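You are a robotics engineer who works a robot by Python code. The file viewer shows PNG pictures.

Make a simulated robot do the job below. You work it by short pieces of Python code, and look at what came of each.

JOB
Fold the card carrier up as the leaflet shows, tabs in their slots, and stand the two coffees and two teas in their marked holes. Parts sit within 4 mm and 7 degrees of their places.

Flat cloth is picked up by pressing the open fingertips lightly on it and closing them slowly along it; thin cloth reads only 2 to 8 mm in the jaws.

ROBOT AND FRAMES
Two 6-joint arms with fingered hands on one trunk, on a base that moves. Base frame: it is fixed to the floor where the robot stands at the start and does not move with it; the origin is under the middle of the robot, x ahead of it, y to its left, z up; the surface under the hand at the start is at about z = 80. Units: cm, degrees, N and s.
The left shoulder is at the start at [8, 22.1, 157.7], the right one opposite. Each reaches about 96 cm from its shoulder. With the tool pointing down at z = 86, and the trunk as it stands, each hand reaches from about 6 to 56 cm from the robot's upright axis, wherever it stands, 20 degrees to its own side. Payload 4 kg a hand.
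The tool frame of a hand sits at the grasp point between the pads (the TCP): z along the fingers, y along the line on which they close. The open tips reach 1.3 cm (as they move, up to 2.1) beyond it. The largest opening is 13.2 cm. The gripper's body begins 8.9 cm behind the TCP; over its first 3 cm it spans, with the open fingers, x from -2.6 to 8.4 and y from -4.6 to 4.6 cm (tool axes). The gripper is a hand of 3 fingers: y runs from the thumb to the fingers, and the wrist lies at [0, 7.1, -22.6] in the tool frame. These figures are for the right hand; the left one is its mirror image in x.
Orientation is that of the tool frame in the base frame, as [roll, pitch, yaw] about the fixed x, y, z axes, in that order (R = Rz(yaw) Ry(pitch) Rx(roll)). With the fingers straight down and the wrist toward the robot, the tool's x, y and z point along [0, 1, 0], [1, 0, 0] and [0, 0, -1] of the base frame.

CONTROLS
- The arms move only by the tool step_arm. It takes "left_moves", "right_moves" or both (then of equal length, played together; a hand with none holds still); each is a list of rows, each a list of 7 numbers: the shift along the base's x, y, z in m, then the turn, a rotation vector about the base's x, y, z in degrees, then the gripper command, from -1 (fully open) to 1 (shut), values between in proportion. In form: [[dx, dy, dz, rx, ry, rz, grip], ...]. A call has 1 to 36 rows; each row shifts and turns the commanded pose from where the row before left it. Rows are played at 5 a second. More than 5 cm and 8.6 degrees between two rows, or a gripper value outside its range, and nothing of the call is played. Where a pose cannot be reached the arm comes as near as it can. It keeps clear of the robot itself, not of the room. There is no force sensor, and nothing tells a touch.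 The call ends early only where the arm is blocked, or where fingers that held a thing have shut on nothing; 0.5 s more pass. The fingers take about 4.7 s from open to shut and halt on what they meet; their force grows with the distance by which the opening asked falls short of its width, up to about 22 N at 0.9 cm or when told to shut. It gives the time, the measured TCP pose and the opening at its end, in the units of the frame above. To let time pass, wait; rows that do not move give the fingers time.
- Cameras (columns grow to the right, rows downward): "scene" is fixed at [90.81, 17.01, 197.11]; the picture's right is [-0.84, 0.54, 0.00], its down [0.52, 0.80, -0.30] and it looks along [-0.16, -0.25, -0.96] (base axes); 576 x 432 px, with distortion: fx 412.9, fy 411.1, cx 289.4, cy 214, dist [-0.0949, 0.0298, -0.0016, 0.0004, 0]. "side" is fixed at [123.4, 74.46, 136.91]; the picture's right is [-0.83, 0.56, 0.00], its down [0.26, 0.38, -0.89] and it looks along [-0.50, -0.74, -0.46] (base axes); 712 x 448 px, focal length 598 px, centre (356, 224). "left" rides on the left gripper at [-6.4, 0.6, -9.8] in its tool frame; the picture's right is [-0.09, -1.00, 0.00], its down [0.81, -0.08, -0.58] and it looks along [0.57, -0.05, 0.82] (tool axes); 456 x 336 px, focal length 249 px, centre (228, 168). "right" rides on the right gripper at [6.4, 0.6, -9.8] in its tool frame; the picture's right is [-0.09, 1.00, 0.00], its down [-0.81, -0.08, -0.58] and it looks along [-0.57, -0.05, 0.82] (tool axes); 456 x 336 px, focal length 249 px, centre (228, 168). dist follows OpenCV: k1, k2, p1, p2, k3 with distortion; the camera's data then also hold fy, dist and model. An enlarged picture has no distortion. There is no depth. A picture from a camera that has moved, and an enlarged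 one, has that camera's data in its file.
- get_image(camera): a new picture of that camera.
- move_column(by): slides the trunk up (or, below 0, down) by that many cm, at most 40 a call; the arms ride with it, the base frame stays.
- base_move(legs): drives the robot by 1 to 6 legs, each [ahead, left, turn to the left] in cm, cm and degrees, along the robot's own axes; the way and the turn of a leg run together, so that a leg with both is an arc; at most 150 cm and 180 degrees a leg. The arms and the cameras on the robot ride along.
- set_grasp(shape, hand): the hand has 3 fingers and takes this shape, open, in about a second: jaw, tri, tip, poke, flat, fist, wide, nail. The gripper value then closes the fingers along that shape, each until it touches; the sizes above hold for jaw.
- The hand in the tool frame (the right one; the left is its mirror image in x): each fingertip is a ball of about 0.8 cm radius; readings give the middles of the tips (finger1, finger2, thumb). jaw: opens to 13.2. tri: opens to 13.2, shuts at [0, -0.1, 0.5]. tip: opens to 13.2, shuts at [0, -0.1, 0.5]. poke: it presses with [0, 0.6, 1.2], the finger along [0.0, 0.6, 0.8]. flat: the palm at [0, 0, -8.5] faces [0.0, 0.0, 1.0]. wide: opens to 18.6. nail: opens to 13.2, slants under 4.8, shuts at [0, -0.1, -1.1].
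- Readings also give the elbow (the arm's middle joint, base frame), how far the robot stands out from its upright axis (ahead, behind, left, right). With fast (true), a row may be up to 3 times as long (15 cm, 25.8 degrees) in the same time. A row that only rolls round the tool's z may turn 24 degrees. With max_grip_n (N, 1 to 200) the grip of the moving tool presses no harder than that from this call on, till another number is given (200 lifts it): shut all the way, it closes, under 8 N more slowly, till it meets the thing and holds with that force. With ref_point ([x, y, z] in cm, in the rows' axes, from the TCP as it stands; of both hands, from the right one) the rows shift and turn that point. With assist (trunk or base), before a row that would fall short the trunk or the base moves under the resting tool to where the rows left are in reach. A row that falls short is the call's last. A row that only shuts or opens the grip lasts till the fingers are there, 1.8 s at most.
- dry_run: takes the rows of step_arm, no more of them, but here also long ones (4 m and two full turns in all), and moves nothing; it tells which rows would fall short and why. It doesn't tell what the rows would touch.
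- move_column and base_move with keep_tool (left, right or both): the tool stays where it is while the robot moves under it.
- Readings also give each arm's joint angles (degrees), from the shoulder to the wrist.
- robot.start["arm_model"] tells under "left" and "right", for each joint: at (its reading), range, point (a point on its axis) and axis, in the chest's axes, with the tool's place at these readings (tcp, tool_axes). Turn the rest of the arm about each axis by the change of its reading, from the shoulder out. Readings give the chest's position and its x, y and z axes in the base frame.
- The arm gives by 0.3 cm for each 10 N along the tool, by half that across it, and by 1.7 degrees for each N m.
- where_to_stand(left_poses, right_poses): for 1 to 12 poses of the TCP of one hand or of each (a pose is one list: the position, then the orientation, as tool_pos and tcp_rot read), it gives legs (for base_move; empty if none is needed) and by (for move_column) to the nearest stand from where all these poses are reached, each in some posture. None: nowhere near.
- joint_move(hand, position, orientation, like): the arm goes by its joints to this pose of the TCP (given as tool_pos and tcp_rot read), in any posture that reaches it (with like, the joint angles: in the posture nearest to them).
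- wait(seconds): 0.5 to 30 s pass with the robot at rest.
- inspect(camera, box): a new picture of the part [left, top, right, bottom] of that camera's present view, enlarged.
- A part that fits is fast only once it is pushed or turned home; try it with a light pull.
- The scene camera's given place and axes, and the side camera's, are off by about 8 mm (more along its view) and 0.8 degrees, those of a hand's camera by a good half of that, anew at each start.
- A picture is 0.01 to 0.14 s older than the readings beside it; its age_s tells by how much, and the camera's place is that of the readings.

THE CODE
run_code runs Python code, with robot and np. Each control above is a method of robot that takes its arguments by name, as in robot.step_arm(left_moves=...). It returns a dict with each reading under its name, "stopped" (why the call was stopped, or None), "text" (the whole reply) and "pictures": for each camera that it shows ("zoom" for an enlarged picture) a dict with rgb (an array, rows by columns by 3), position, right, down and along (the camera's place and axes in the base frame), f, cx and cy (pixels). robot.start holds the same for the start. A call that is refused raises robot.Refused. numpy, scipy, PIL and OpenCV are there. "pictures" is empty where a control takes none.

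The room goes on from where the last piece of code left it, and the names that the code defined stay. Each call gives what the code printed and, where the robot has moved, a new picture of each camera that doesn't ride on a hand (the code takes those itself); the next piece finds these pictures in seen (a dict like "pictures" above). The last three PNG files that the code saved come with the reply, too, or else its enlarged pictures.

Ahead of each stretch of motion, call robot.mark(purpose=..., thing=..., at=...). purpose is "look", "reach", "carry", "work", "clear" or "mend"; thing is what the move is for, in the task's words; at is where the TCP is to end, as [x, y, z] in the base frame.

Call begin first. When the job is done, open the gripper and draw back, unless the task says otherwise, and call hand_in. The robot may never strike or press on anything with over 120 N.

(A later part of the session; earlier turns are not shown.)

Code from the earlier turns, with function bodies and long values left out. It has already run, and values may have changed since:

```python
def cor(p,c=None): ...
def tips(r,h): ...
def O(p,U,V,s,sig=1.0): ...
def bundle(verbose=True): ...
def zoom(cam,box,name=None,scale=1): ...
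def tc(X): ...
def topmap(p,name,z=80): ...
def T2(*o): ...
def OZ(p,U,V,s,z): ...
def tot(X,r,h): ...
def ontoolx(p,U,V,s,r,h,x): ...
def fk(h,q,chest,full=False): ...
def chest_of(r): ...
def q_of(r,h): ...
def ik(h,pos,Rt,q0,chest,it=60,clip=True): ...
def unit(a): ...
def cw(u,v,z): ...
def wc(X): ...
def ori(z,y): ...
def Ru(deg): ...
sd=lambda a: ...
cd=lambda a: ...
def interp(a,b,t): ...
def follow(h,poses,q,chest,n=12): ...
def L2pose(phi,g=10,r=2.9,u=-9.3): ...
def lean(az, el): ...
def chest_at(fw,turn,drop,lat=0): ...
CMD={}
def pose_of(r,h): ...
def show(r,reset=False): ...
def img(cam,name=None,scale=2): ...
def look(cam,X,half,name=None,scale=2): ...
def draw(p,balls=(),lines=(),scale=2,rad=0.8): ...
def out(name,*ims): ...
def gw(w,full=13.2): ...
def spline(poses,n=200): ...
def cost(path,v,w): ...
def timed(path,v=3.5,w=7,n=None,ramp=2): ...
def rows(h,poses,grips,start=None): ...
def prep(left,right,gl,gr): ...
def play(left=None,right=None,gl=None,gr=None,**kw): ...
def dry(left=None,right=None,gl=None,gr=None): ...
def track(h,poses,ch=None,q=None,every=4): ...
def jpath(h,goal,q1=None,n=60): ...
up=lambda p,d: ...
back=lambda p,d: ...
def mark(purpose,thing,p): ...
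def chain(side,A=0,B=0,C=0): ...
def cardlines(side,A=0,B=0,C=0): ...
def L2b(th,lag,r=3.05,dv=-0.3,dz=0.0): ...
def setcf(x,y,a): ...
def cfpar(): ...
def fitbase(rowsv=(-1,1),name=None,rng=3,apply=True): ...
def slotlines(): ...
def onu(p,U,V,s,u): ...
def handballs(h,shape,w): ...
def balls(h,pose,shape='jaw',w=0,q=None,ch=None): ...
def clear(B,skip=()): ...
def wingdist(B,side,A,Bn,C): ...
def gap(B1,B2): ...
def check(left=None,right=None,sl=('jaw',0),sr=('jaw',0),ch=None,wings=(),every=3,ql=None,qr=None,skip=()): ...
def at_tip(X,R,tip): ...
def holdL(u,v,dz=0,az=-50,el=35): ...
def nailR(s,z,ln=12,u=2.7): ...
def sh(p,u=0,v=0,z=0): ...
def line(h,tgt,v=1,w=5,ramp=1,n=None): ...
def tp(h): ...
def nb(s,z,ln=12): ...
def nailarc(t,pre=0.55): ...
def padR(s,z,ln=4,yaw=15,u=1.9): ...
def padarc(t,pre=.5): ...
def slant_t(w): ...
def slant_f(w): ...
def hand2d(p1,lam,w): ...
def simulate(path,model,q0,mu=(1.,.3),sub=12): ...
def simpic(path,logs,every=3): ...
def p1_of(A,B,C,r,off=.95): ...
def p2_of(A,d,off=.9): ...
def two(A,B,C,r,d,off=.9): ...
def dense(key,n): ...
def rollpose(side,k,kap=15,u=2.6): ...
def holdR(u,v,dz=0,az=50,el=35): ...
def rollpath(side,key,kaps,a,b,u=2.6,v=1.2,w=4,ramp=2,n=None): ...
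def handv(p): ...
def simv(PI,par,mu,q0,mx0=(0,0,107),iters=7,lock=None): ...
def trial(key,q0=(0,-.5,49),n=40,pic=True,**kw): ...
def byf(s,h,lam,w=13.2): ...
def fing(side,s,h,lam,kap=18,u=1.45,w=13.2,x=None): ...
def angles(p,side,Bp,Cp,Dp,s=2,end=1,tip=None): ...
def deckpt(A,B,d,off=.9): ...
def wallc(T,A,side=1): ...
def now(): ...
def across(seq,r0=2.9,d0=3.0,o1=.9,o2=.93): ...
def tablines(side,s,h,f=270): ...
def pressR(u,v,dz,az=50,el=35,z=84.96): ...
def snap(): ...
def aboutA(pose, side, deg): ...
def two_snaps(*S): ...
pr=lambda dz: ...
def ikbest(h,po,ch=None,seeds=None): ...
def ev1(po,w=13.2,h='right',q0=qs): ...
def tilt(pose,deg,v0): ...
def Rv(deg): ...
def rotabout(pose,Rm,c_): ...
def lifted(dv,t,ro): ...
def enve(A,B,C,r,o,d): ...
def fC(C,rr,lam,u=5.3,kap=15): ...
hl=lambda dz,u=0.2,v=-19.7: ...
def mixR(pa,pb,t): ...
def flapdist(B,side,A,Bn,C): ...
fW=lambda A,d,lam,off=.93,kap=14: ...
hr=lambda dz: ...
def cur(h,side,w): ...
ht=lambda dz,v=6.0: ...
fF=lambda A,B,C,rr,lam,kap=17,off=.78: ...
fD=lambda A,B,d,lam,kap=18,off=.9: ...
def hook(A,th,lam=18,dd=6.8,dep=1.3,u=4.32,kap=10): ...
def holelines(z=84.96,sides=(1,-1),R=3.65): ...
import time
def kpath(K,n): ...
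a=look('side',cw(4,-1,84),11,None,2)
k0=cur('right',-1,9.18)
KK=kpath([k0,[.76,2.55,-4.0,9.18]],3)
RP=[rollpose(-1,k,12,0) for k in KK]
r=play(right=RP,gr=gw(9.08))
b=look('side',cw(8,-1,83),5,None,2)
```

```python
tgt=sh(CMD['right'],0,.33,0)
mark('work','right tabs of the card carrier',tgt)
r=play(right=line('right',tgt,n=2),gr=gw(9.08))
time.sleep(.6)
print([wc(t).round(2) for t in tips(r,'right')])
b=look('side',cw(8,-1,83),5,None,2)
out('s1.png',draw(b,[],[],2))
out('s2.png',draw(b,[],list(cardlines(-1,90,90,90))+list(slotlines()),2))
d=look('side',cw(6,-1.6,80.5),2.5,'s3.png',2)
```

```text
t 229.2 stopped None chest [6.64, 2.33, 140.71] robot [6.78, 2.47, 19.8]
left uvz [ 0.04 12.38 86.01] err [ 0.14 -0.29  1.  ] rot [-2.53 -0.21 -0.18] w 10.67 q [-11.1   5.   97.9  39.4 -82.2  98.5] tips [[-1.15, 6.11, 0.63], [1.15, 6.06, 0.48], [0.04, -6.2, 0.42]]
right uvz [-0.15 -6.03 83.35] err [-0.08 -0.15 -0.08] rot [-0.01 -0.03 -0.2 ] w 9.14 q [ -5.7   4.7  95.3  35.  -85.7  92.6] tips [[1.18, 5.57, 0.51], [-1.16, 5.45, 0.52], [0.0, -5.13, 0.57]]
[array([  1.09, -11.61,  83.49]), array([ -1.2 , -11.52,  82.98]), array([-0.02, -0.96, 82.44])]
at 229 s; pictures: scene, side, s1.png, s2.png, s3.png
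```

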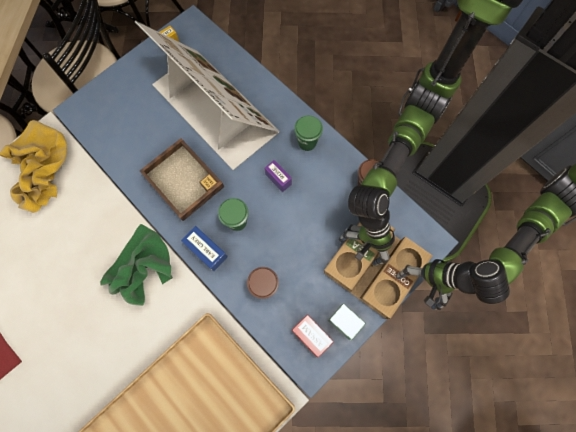

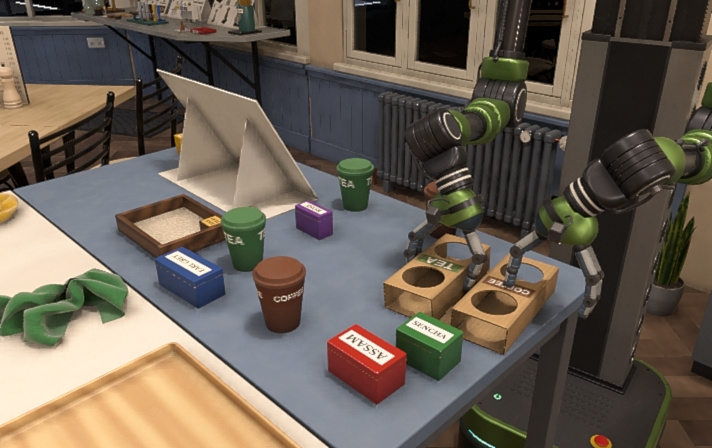

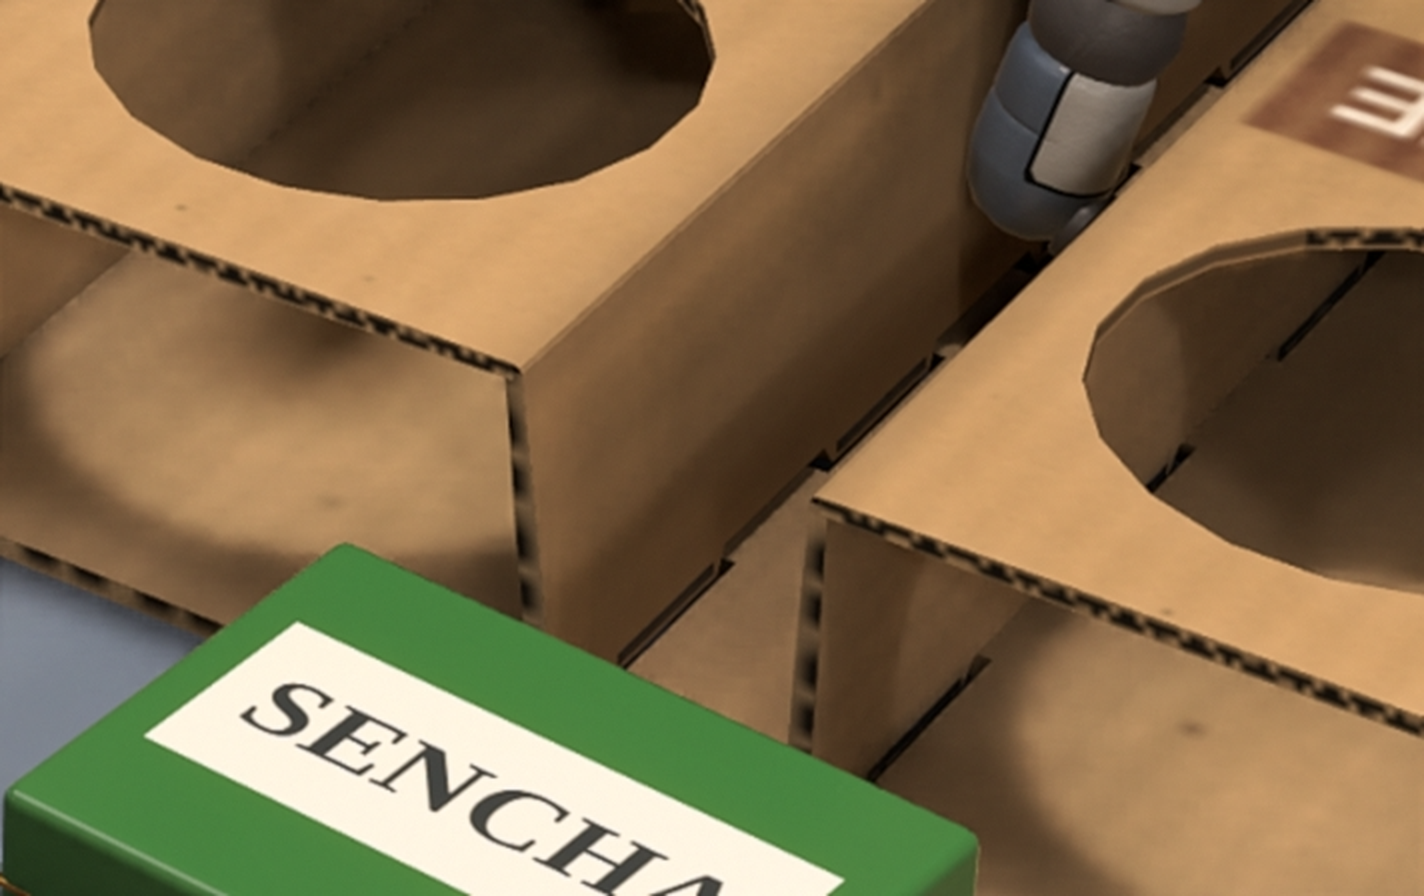

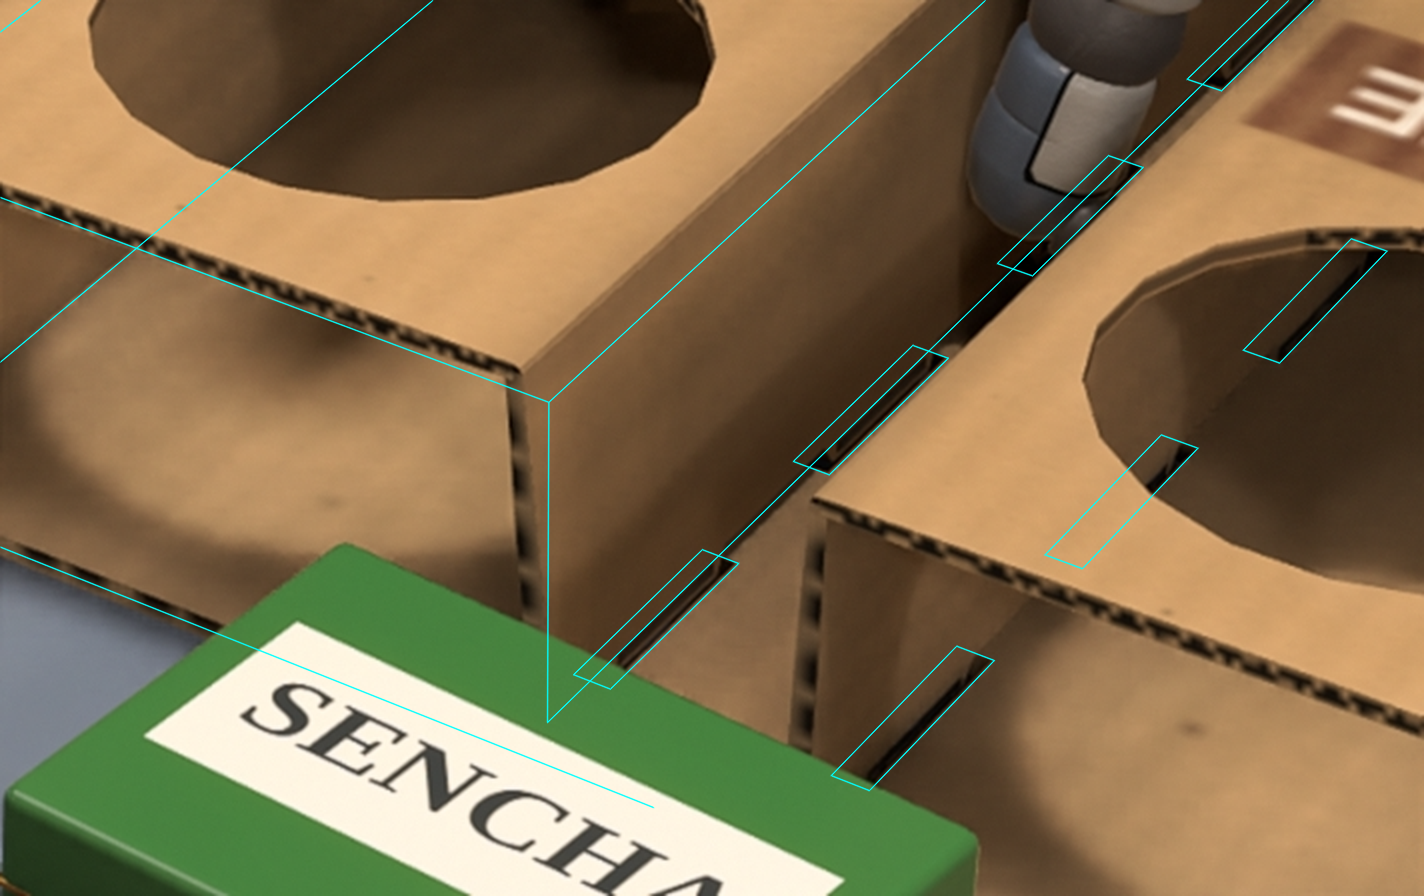

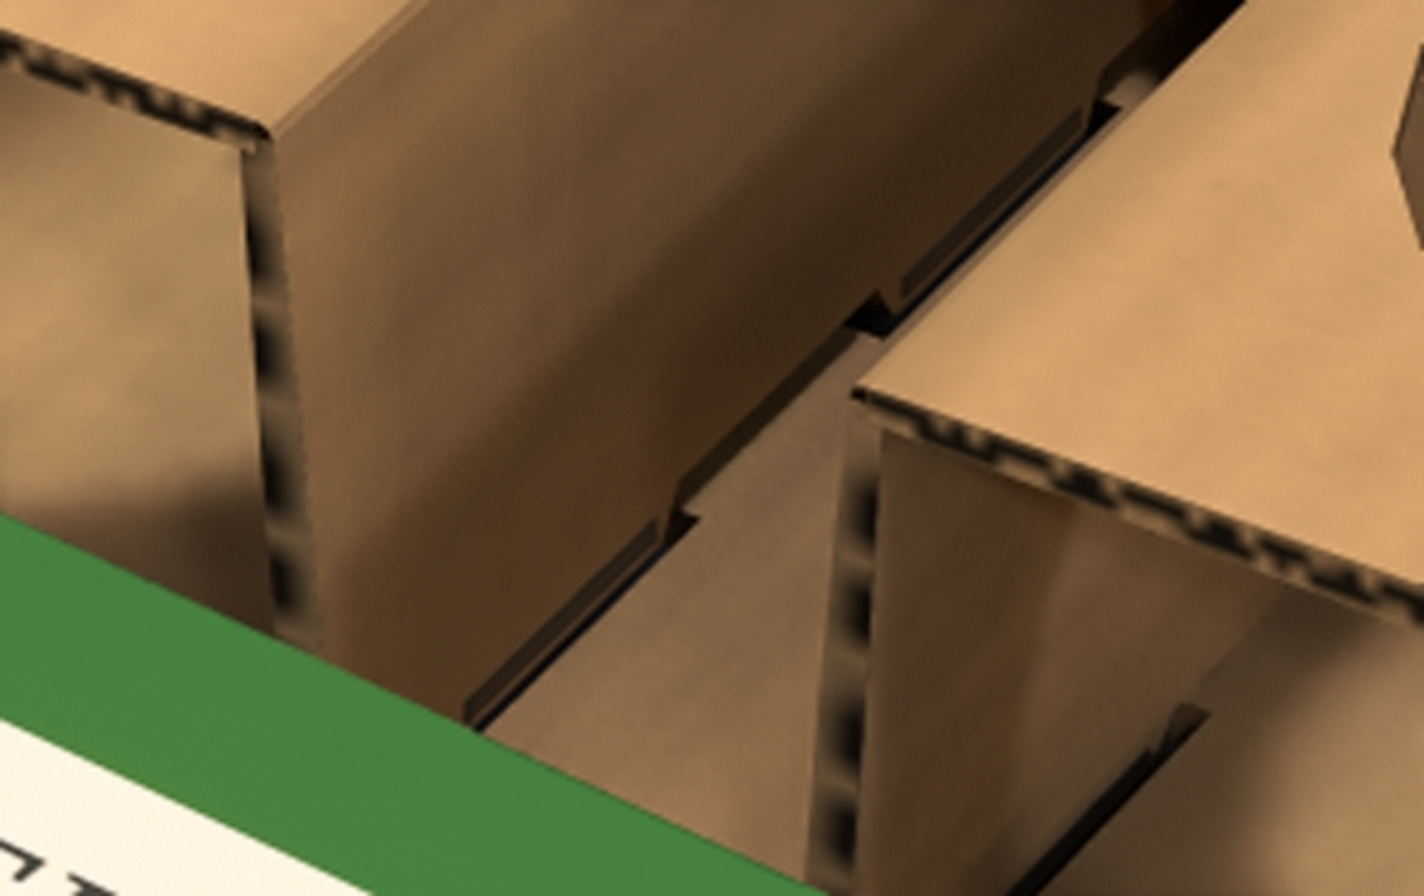

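```python
k0=np.array(cur('right',-1,9.18)); print(np.round(k0,2))
KK=[k0+[0,-.2,-1.05,0],k0+[-.04,-.42,-2.2,0],k0+[-.14,-.55,-2.9,0],k0+[-.24,-.62,-3.2,0]]
RP=[rollpose(-1,k,12,0) for k in KK]
check(right=RP,sl=('jaw',10.6),sr=('jaw',8.8),wings=[(1,90,90,90)],every=2)
mark('work','right tabs of the card carrier',RP[-1])
r=play(right=RP,gr=gw(9.08))
time.sleep(.8)
print([wc(t).round(2) for t in tips(r,'right')])
a=look('side',cw(4,-1,84),11,None,2)
out('s2.png',draw(a,[],list(cardlines(-1,90,90,90))+list(cardlines(1,90,90,90)),2))
d=look('side',cw(6,-1.6,80.5),2.5,'s3.png',2)
b=look('side',cw(8,-1,83),5,'s1.png',2)
```

```text
[ 0.43  2.55 -4.    9.18]
0 r [-0.1 -5.9 83.3] q[ -7   6  94  34 -85  93] e0.0 cofN 10.1 low 81.6 w1 0.5 |  gap 4.0
2 r [-0.1 -5.7 83.2] q[ -8   6  94  32 -85  94] e0.0 cofN 10.2 low 81.3 w1 0.2 |  gap 3.7
3 r [-0.1 -5.6 83.1] q[ -8   6  94  31 -85  94] e0.0 cofN 10.2 low 81.2 w1 0.1 |  gap 3.6
max dq 1
t 230.8 stopped None chest [6.55, 2.4, 140.67] robot [6.78, 2.47, 19.8]
left uvz [ 0.05 12.37 85.98] err [ 0.15 -0.3   0.97] rot [-2.53 -0.21 -0.18] w 10.56 q [-11.1   5.   97.8  39.3 -82.1  98.5] tips [[-1.15, 6.11, 0.63], [1.15, 6.06, 0.48], [0.04, -6.2, 0.42]]
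right uvz [-0.03 -5.97 83.06] err [ 0.05 -0.38 -0.06] rot [-0.04  0.1   0.02] w 9.21 q [ -7.9   5.1  94.7  31.4 -85.2  94. ] tips [[1.26, 5.73, 0.35], [-1.15, 5.75, 0.34], [0.01, -5.43, 0.37]]
[array([  1.28, -11.67,  83.7 ]), array([ -1.08, -11.75,  83.22]), array([ 0.06, -0.63, 82.02])]
at 231 s; pictures: scene, side, s2.png, s3.png, s1.png
```

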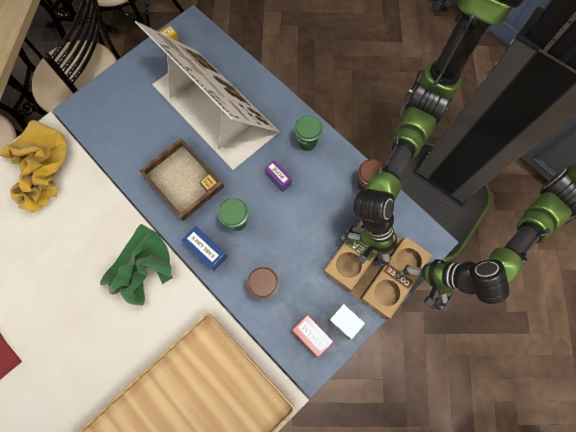

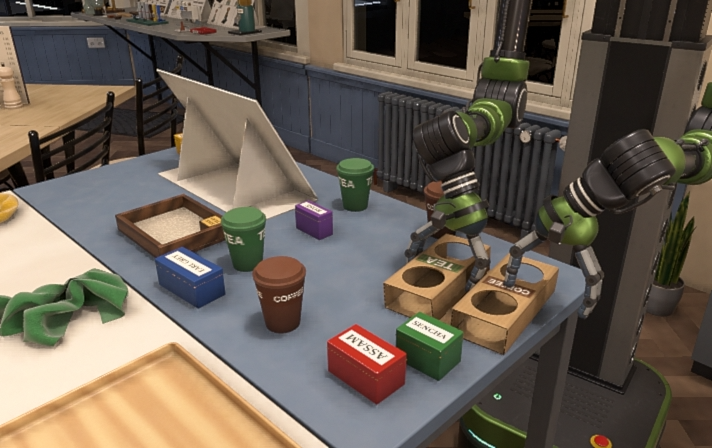

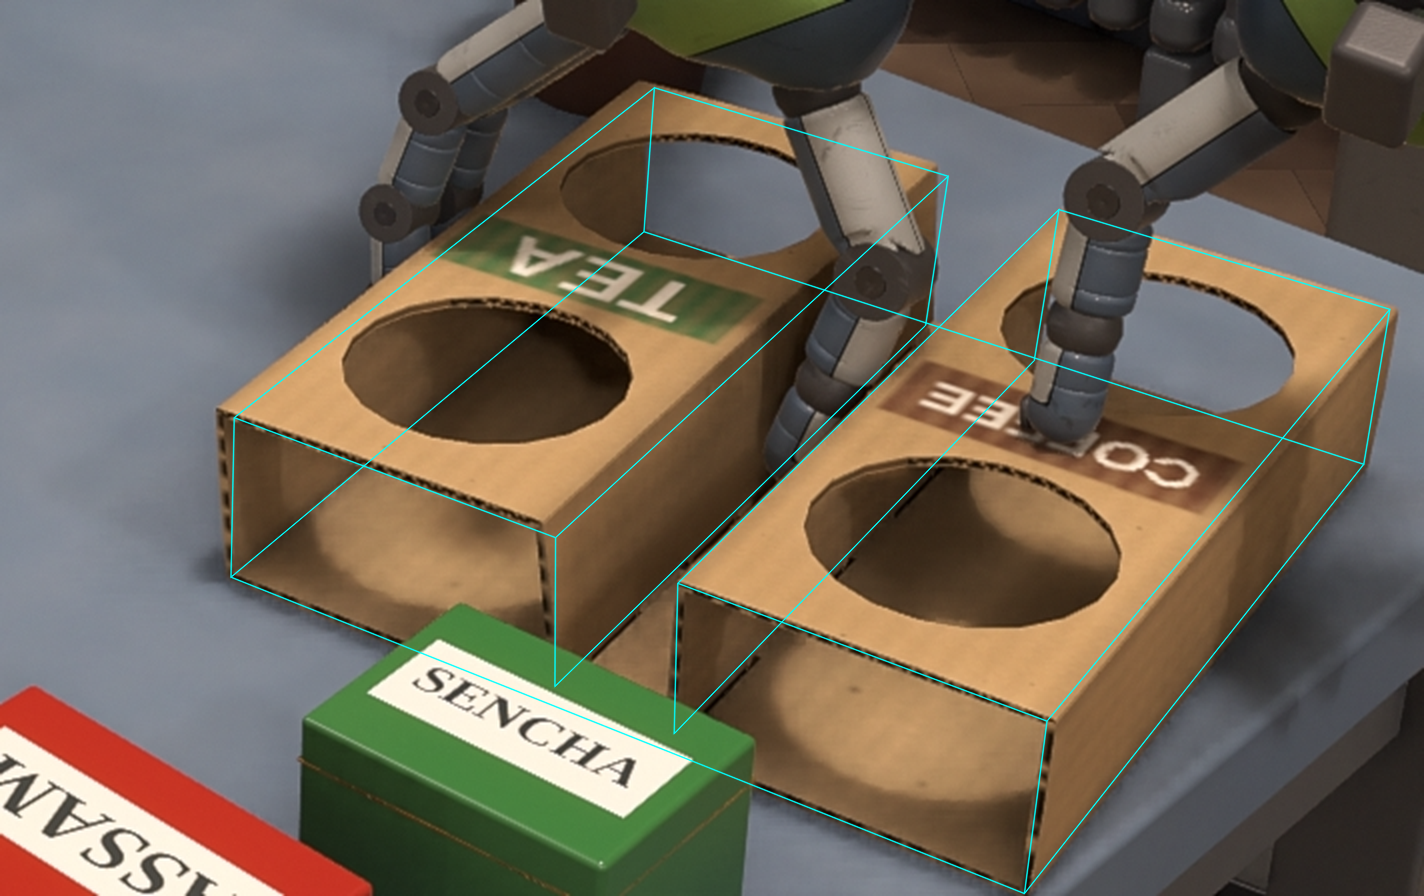

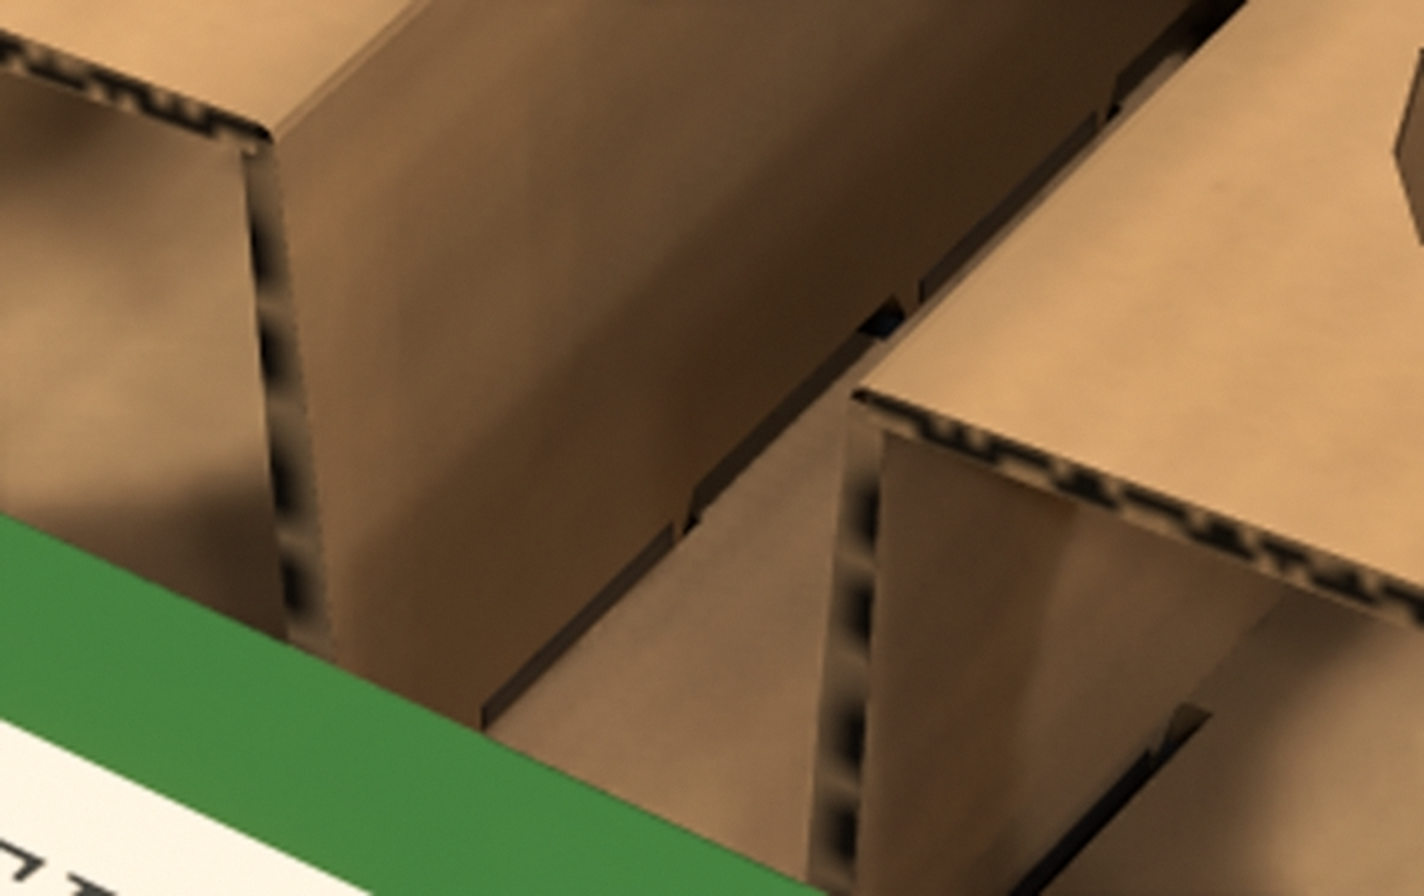

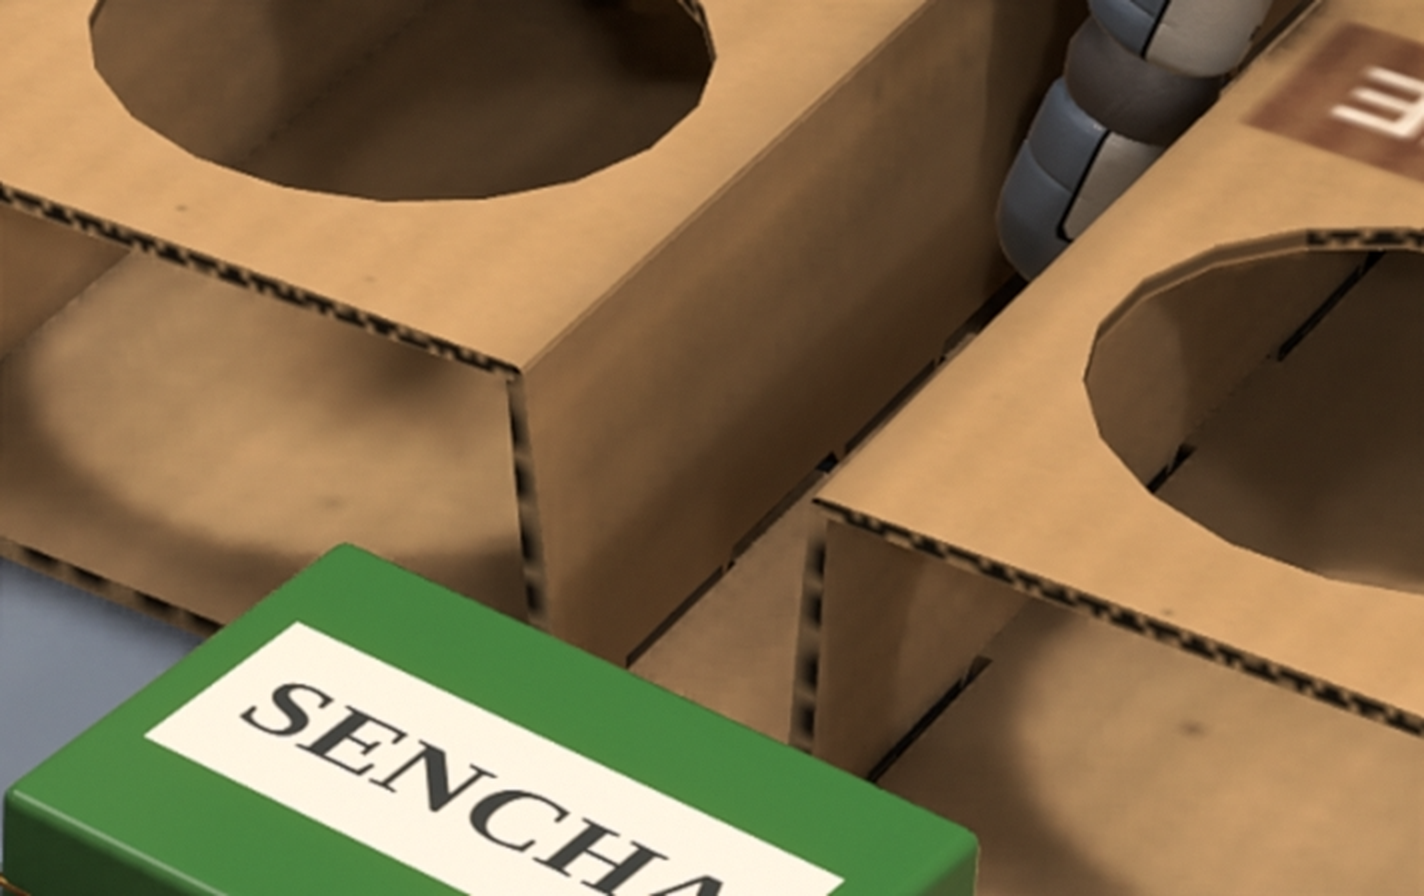

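```python
d=img('right','s3.png',3)
rr=robot.get_image(camera='left'); print(rr['text'][:1500])
e=img('left','s2.png',3)
c=look('scene',cw(0,-3,83),12,'s1.png',2)
```

```text
taken
at 231 s; pictures: s3.png, s2.png, s1.png
```

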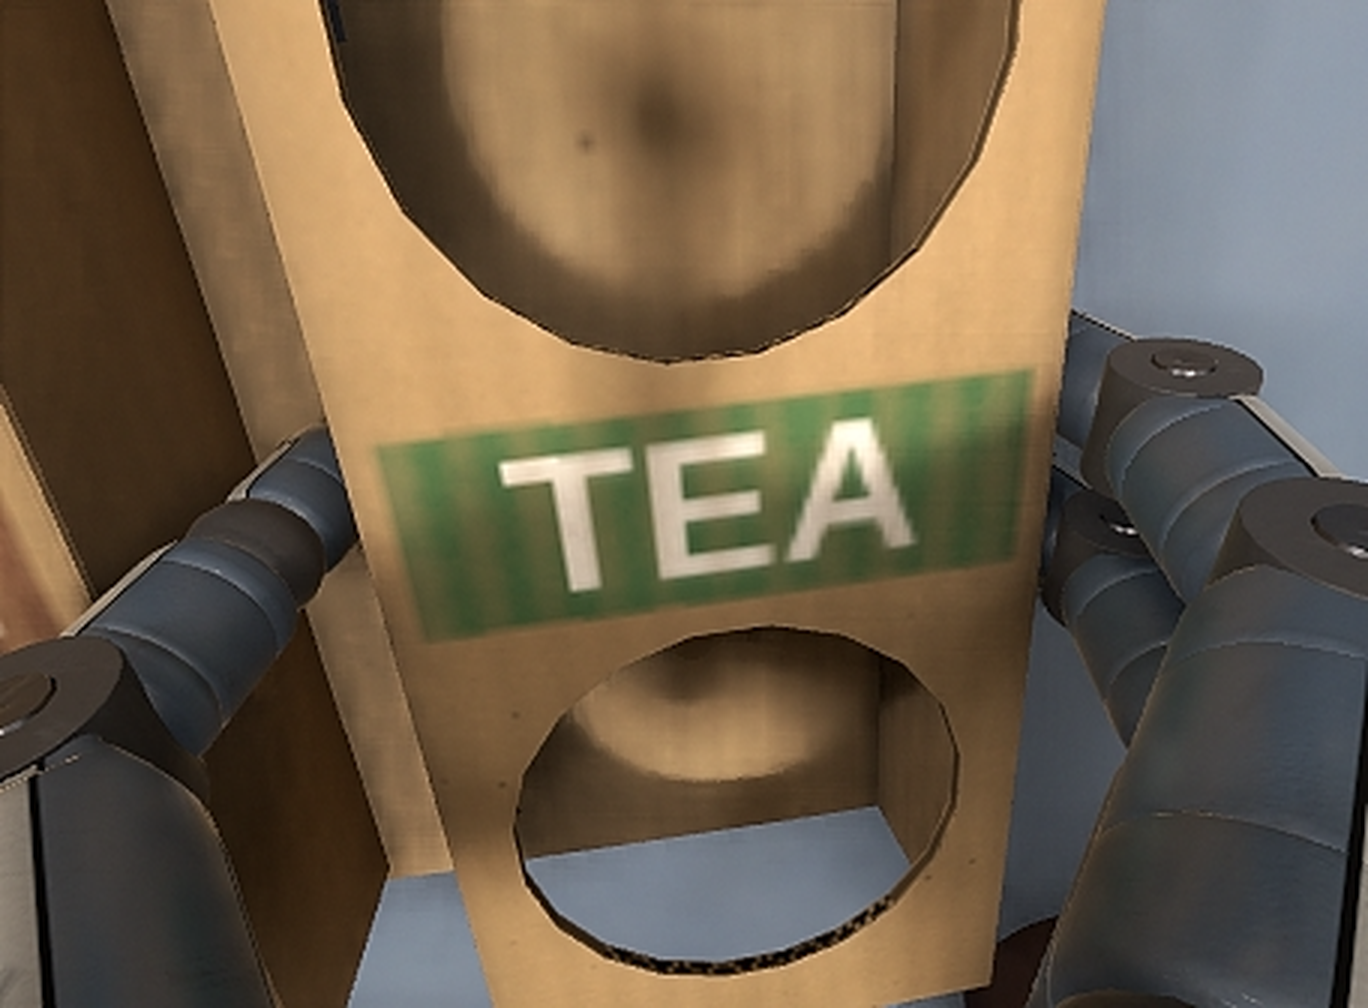

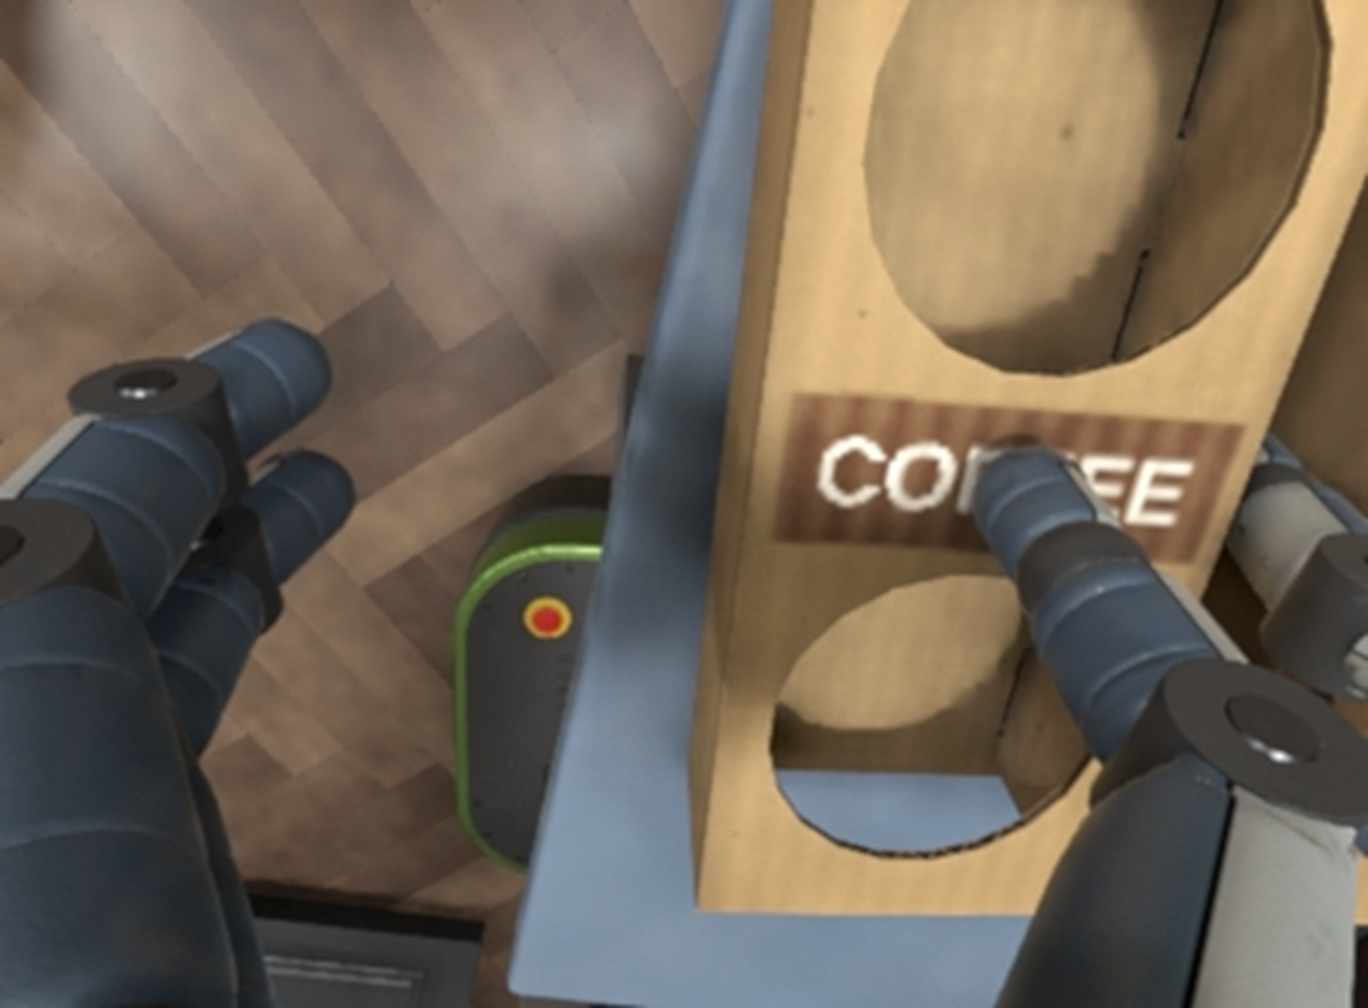

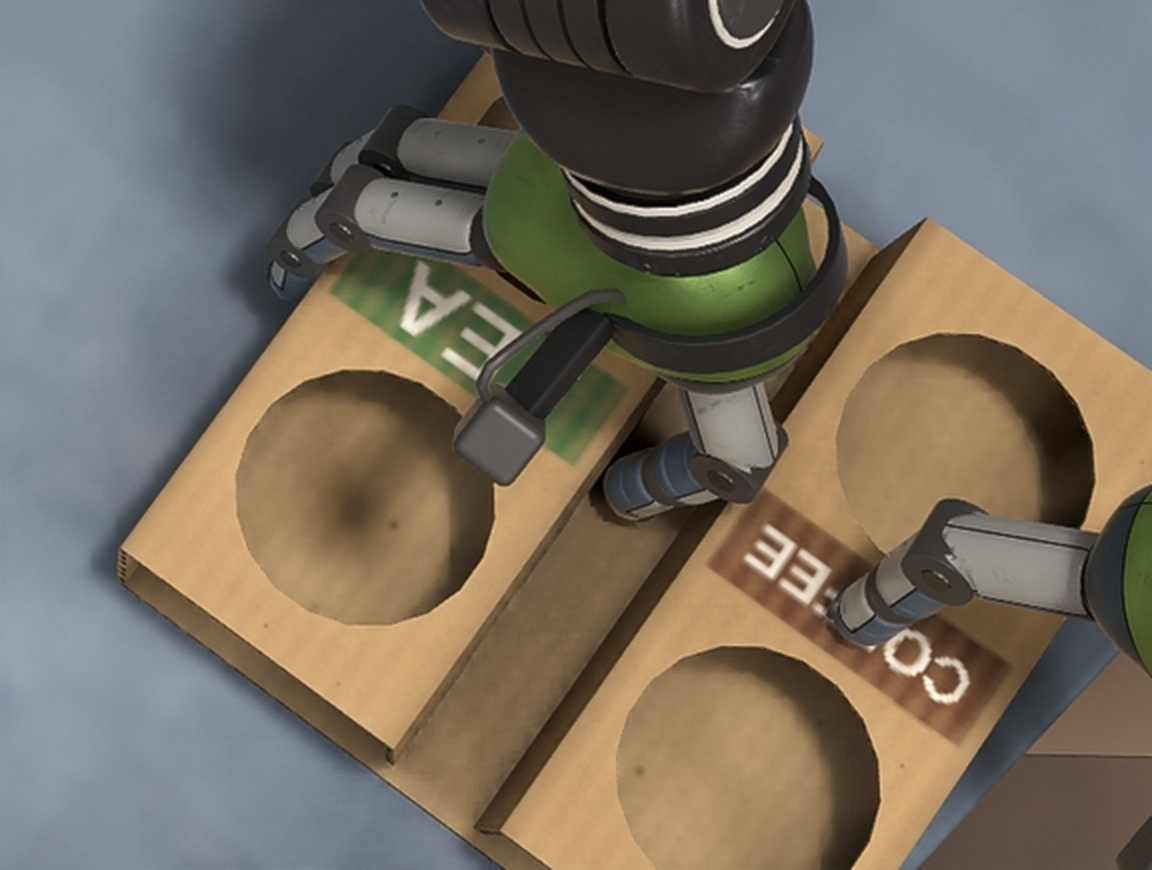

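```python
def kf(sF,hF,lam,w):
    L=w+1.7; return [sF-L*cd(lam),hF+L*sd(lam),lam,w]
KA=[kf(11.3,3.3,-6.5,9.3),kf(11.6,3.35,-4.5,9.4),kf(11.62,3.4,-2,9.4)]
RP=[rollpose(-1,k,12,0) for k in KA]; print(np.round(KA,2))
mark('reach','right deck of the card carrier',rollpose(-1,kf(11.62,3.7,17,7),12,0))
r=play(right=RP,gr=gw(9.42))
time.sleep(.8)
print([wc(t).round(2) for t in tips(r,'right')])
d=look('side',cw(6,-1.6,80.5),2.5,'s3.png',2)
b=look('side',cw(8,-1,83),5,'s1.png',2)
```

```text
[[ 0.37  2.05 -6.5   9.3 ]
 [ 0.53  2.48 -4.5   9.4 ]
 [ 0.53  3.01 -2.    9.4 ]]
t 232.1 stopped None chest [6.53, 2.43, 140.67] robot [6.77, 2.48, 19.8]
left uvz [ 0.05 12.44 86.  ] err [ 0.15 -0.23  0.99] rot [-2.53 -0.21 -0.18] w 10.66 q [-11.    5.   97.8  39.4 -82.2  98.5] tips [[-1.15, 6.11, 0.63], [1.15, 6.06, 0.48], [0.04, -6.2, 0.42]]
right uvz [-0.09 -6.26 83.62] err [-0.01 -0.15 -0.09] rot [ 0.04 -0.01  0.23] w 9.39 q [ -4.4   4.7  95.5  37.2 -86.5  91.4] tips [[1.22, 5.47, 0.61], [-1.19, 5.27, 0.58], [0.06, -5.64, 0.45]]
[array([  1.25, -11.73,  83.46]), array([ -1.11, -11.56,  82.99]), array([ 0.04, -0.64, 83.  ])]
at 232 s; pictures: scene, side, s3.png, s1.png
```

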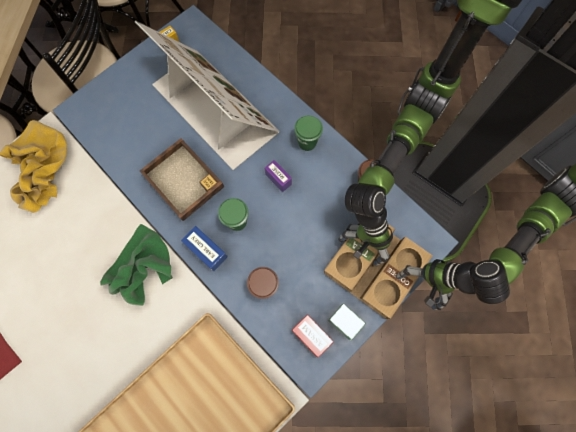

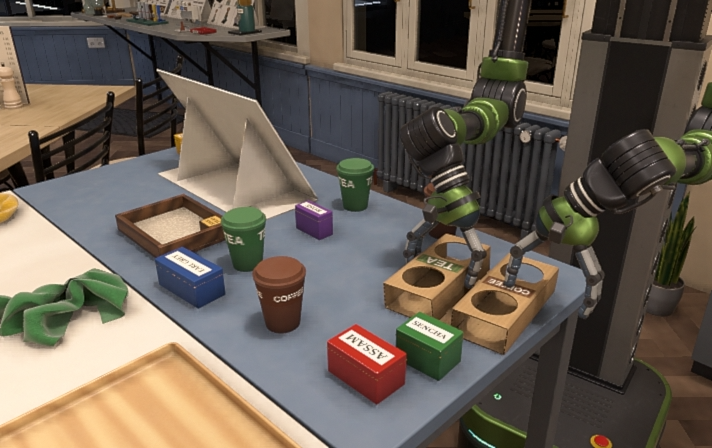

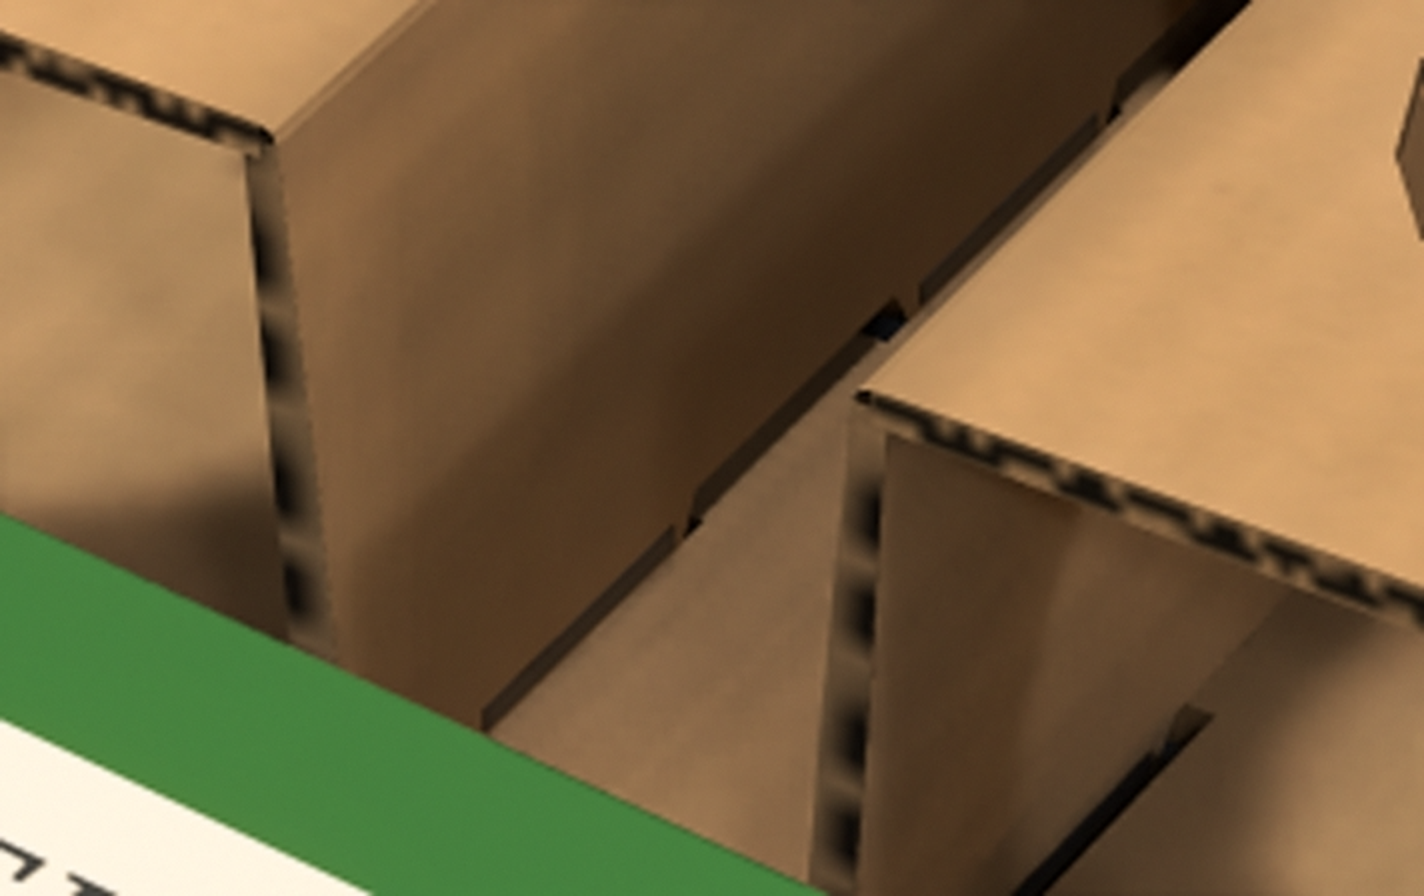

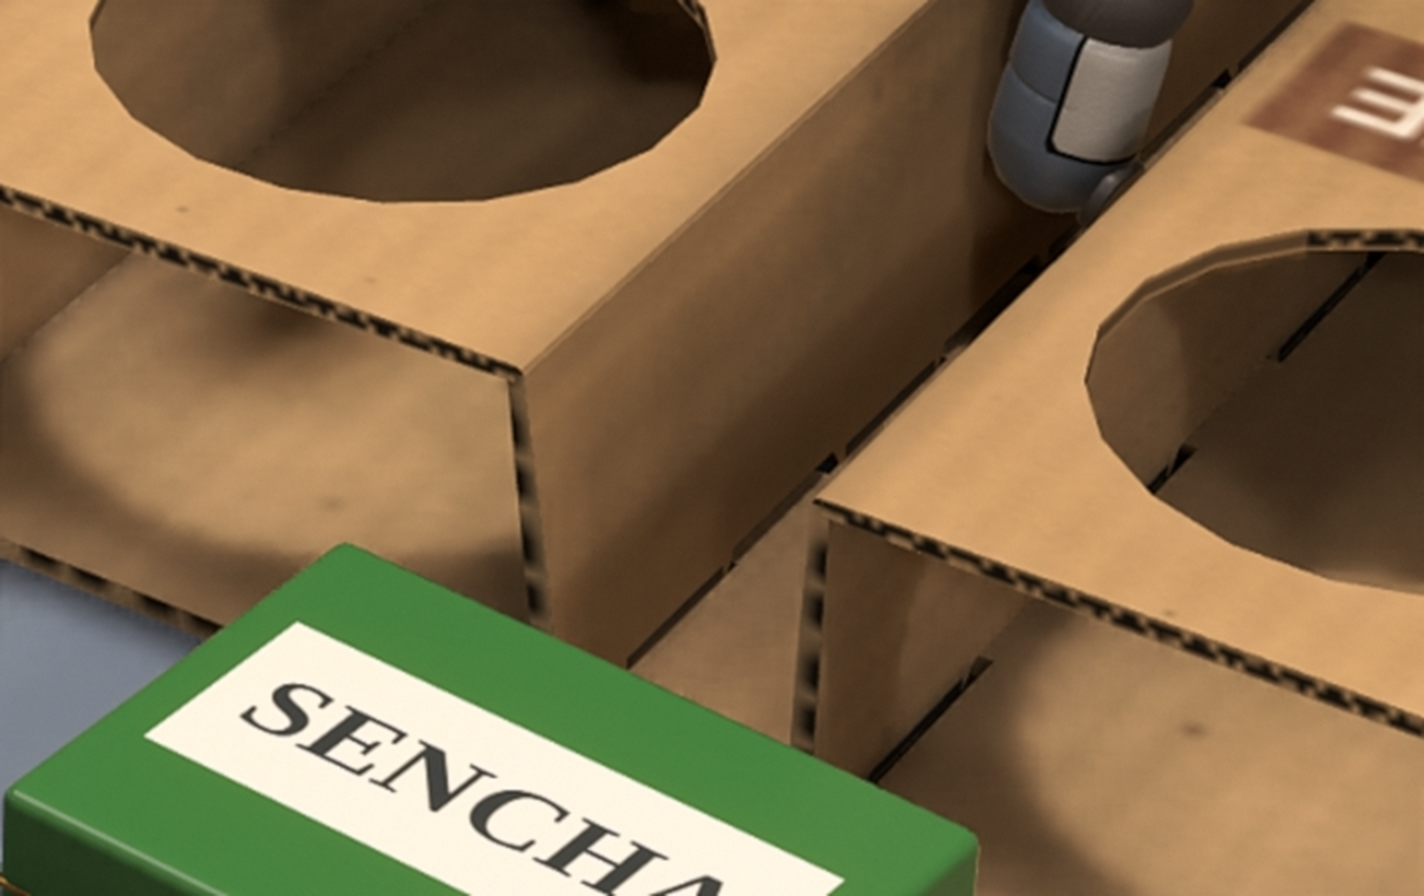

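```python
KA=[kf(11.68,3.45,1,9.4),kf(11.68,3.55,6,9.4),kf(11.68,3.7,11,9.4),kf(11.7,3.85,14.5,9.2),kf(11.75,3.9,16,8.7),kf(11.75,3.9,17,8.2),kf(11.75,3.9,17.5,7.7),kf(11.75,3.9,17.5,7.3),kf(11.75,3.85,17,7.1),kf(11.75,3.8,15.5,7.1),
    kf(11.75,3.75,13.5,7.1),kf(11.75,3.6,12.3,7.1),kf(11.75,3.45,11.3,7.1),kf(11.75,3.3,10.7,7.1)]
W=[9.42,9.42,9.1,8.6,8.1,7.6,7.1,7.1,7.1,7.1,7.1,7.1,7.1,7.1]
RP=[rollpose(-1,k,12,0) for k in KA]; print(np.round(KA,2))
check(right=RP,sl=('jaw',10.6),sr=('jaw',[k[3] for k in KA]),wings=[(1,90,90,90),(-1,85,94,85)],every=1)
```

```text
[[ 0.58  3.64  1.    9.4 ]
 [ 0.64  4.71  6.    9.4 ]
 [ 0.78  5.82 11.    9.4 ]
 [ 1.15  6.58 14.5   9.2 ]
 [ 1.75  6.77 16.    8.7 ]
 [ 2.28  6.79 17.    8.2 ]
 [ 2.79  6.73 17.5   7.7 ]
 [ 3.17  6.61 17.5   7.3 ]
 [ 3.33  6.42 17.    7.1 ]
 [ 3.27  6.15 15.5   7.1 ]
 [ 3.19  5.8  13.5   7.1 ]
 [ 3.15  5.47 12.3   7.1 ]
 [ 3.12  5.17 11.3   7.1 ]
 [ 3.1   4.93 10.7   7.1 ]]
0 r [-0.1 -6.2 84. ] q[ -3   5  95  40 -87  91] e0.0 cofN 10.0 low 82.4 w1 1.1 w-1 -0.2 |  gap 4.8
1 r [-0.1 -6.2 84.6] q[  0   5  94  46 -88  89] e0.0 cofN 9.9 low 82.5 w1 1.3 w-1 -0.2 |  gap 5.3
2 r [-0.1 -6.4 85.2] q[  3   5  94  51 -89  88] e0.0 cofN 9.8 low 82.7 w1 1.7 w-1 -0.2 |  gap 5.5
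3 r [-0.1 -6.6 85.7] q[  5   5  93  55 -90  87] e0.0 cofN 9.7 low 82.8 w1 2.3 w-1 -0.2 |  gap 5.9
4 r [-0.1 -6.9 85.8] q[  6   6  93  57 -91  86] e0.0 cofN 9.6 low 82.9 w1 3.0 w-1 -0.2 |  gap 6.5
5 r [-0.1 -7.2 85.8] q[  7   6  92  58 -91  85] e0.0 cofN 9.5 low 82.9 w1 3.4 w-1 -0.2 |  gap 7.0
6 r [-0.1 -7.4 85.8] q[  7   6  92  58 -91  85] e0.0 cofN 9.5 low 82.9 w1 3.9 w-1 -0.2 |  gap 7.5
7 r [-0.1 -7.6 85.7] q[  7   6  92  58 -91  85] e0.0 cofN 9.4 low 82.9 w1 4.2 w-1 -0.2 |  gap 7.8
8 r [-0.1 -7.7 85.6] q[  7   6  92  58 -91  85] e0.0 cofN 9.4 low 82.8 w1 4.2 w-1 -0.2 |  gap 7.9
9 r [-0.1 -7.7 85.5] q[  7   6  92  56 -91  85] e0.0 cofN 9.5 low 82.8 w1 4.1 w-1 -0.2 |  gap 7.7
10 r [-0.1 -7.6 85.3] q[  6   6  93  54 -91  86] e0.0 cofN 9.6 low 82.7 w1 3.9 w-1 -0.2 |  gap 7.5
11 r [-0.1 -7.6 85. ] q[  5   5  93  53 -90  86] e0.0 cofN 9.6 low 82.6 w1 3.8 w-1 -0.3 |  gap 7.3
12 r [-0.1 -7.6 84.8] q[  4   5  93  52 -90  86] e0.0 cofN 9.6 low 82.4 w1 3.8 w-1 -0.6 |  gap 7.1
13 r [-0.1 -7.5 84.6] q[  4   5  93  51 -89  86] e0.0 cofN 9.6 low 82.3 w1 3.7 w-1 -0.9 |  gap 7.0
max dq 5
at 232 s; pictures: none, as the robot has not moved
```

```python
W=[9.42,9.42,9.42,8.8,8.2,7.7,7.3,7.0,7.0,7.0,7.0,7.0,7.0,7.0]
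mark('work','right tabs of the card carrier',RP[-1])
r=play(right=RP,gr=[gw(w) for w in W])
time.sleep(.8)
print([wc(t).round(2) for t in tips(r,'right')])
a=look('side',cw(4,-1,84),11,None,2)
out('s2.png',draw(a,[],list(cardlines(-1,90,90,90))+list(cardlines(1,90,90,90)),2))
d=look('side',cw(6,-1.6,80.5),2.5,'s3.png',2)
b=look('side',cw(8,-1,83),5,'s1.png',2)
```

```text
t 235.5 stopped None chest [6.45, 2.32, 140.79] robot [6.77, 2.47, 19.8]
left uvz [ 0.04 12.48 86.03] err [ 0.14 -0.19  1.02] rot [-2.43 -0.41 -0.07] w 10.79 q [-11.1   5.1  97.7  39.2 -82.1  98.5] tips [[-1.15, 6.11, 0.63], [1.15, 6.06, 0.48], [0.06, -6.21, 0.47]]
right uvz [ 0.   -7.7  85.27] err [ 0.08 -0.15  0.67] rot [ 1.32 -0.56  0.3 ] w 6.96 q [  4.8   4.7  94.3  52.8 -90.4  85.8] tips [[1.15, 4.3, 0.5], [-1.14, 4.22, 0.49], [0.01, -4.39, 0.25]]
[array([  1.26, -11.85,  84.14]), array([ -0.97, -11.68,  83.68]), array([ 0.04, -3.35, 85.95])]
at 236 s; pictures: scene, side, s2.png, s3.png, s1.png
```

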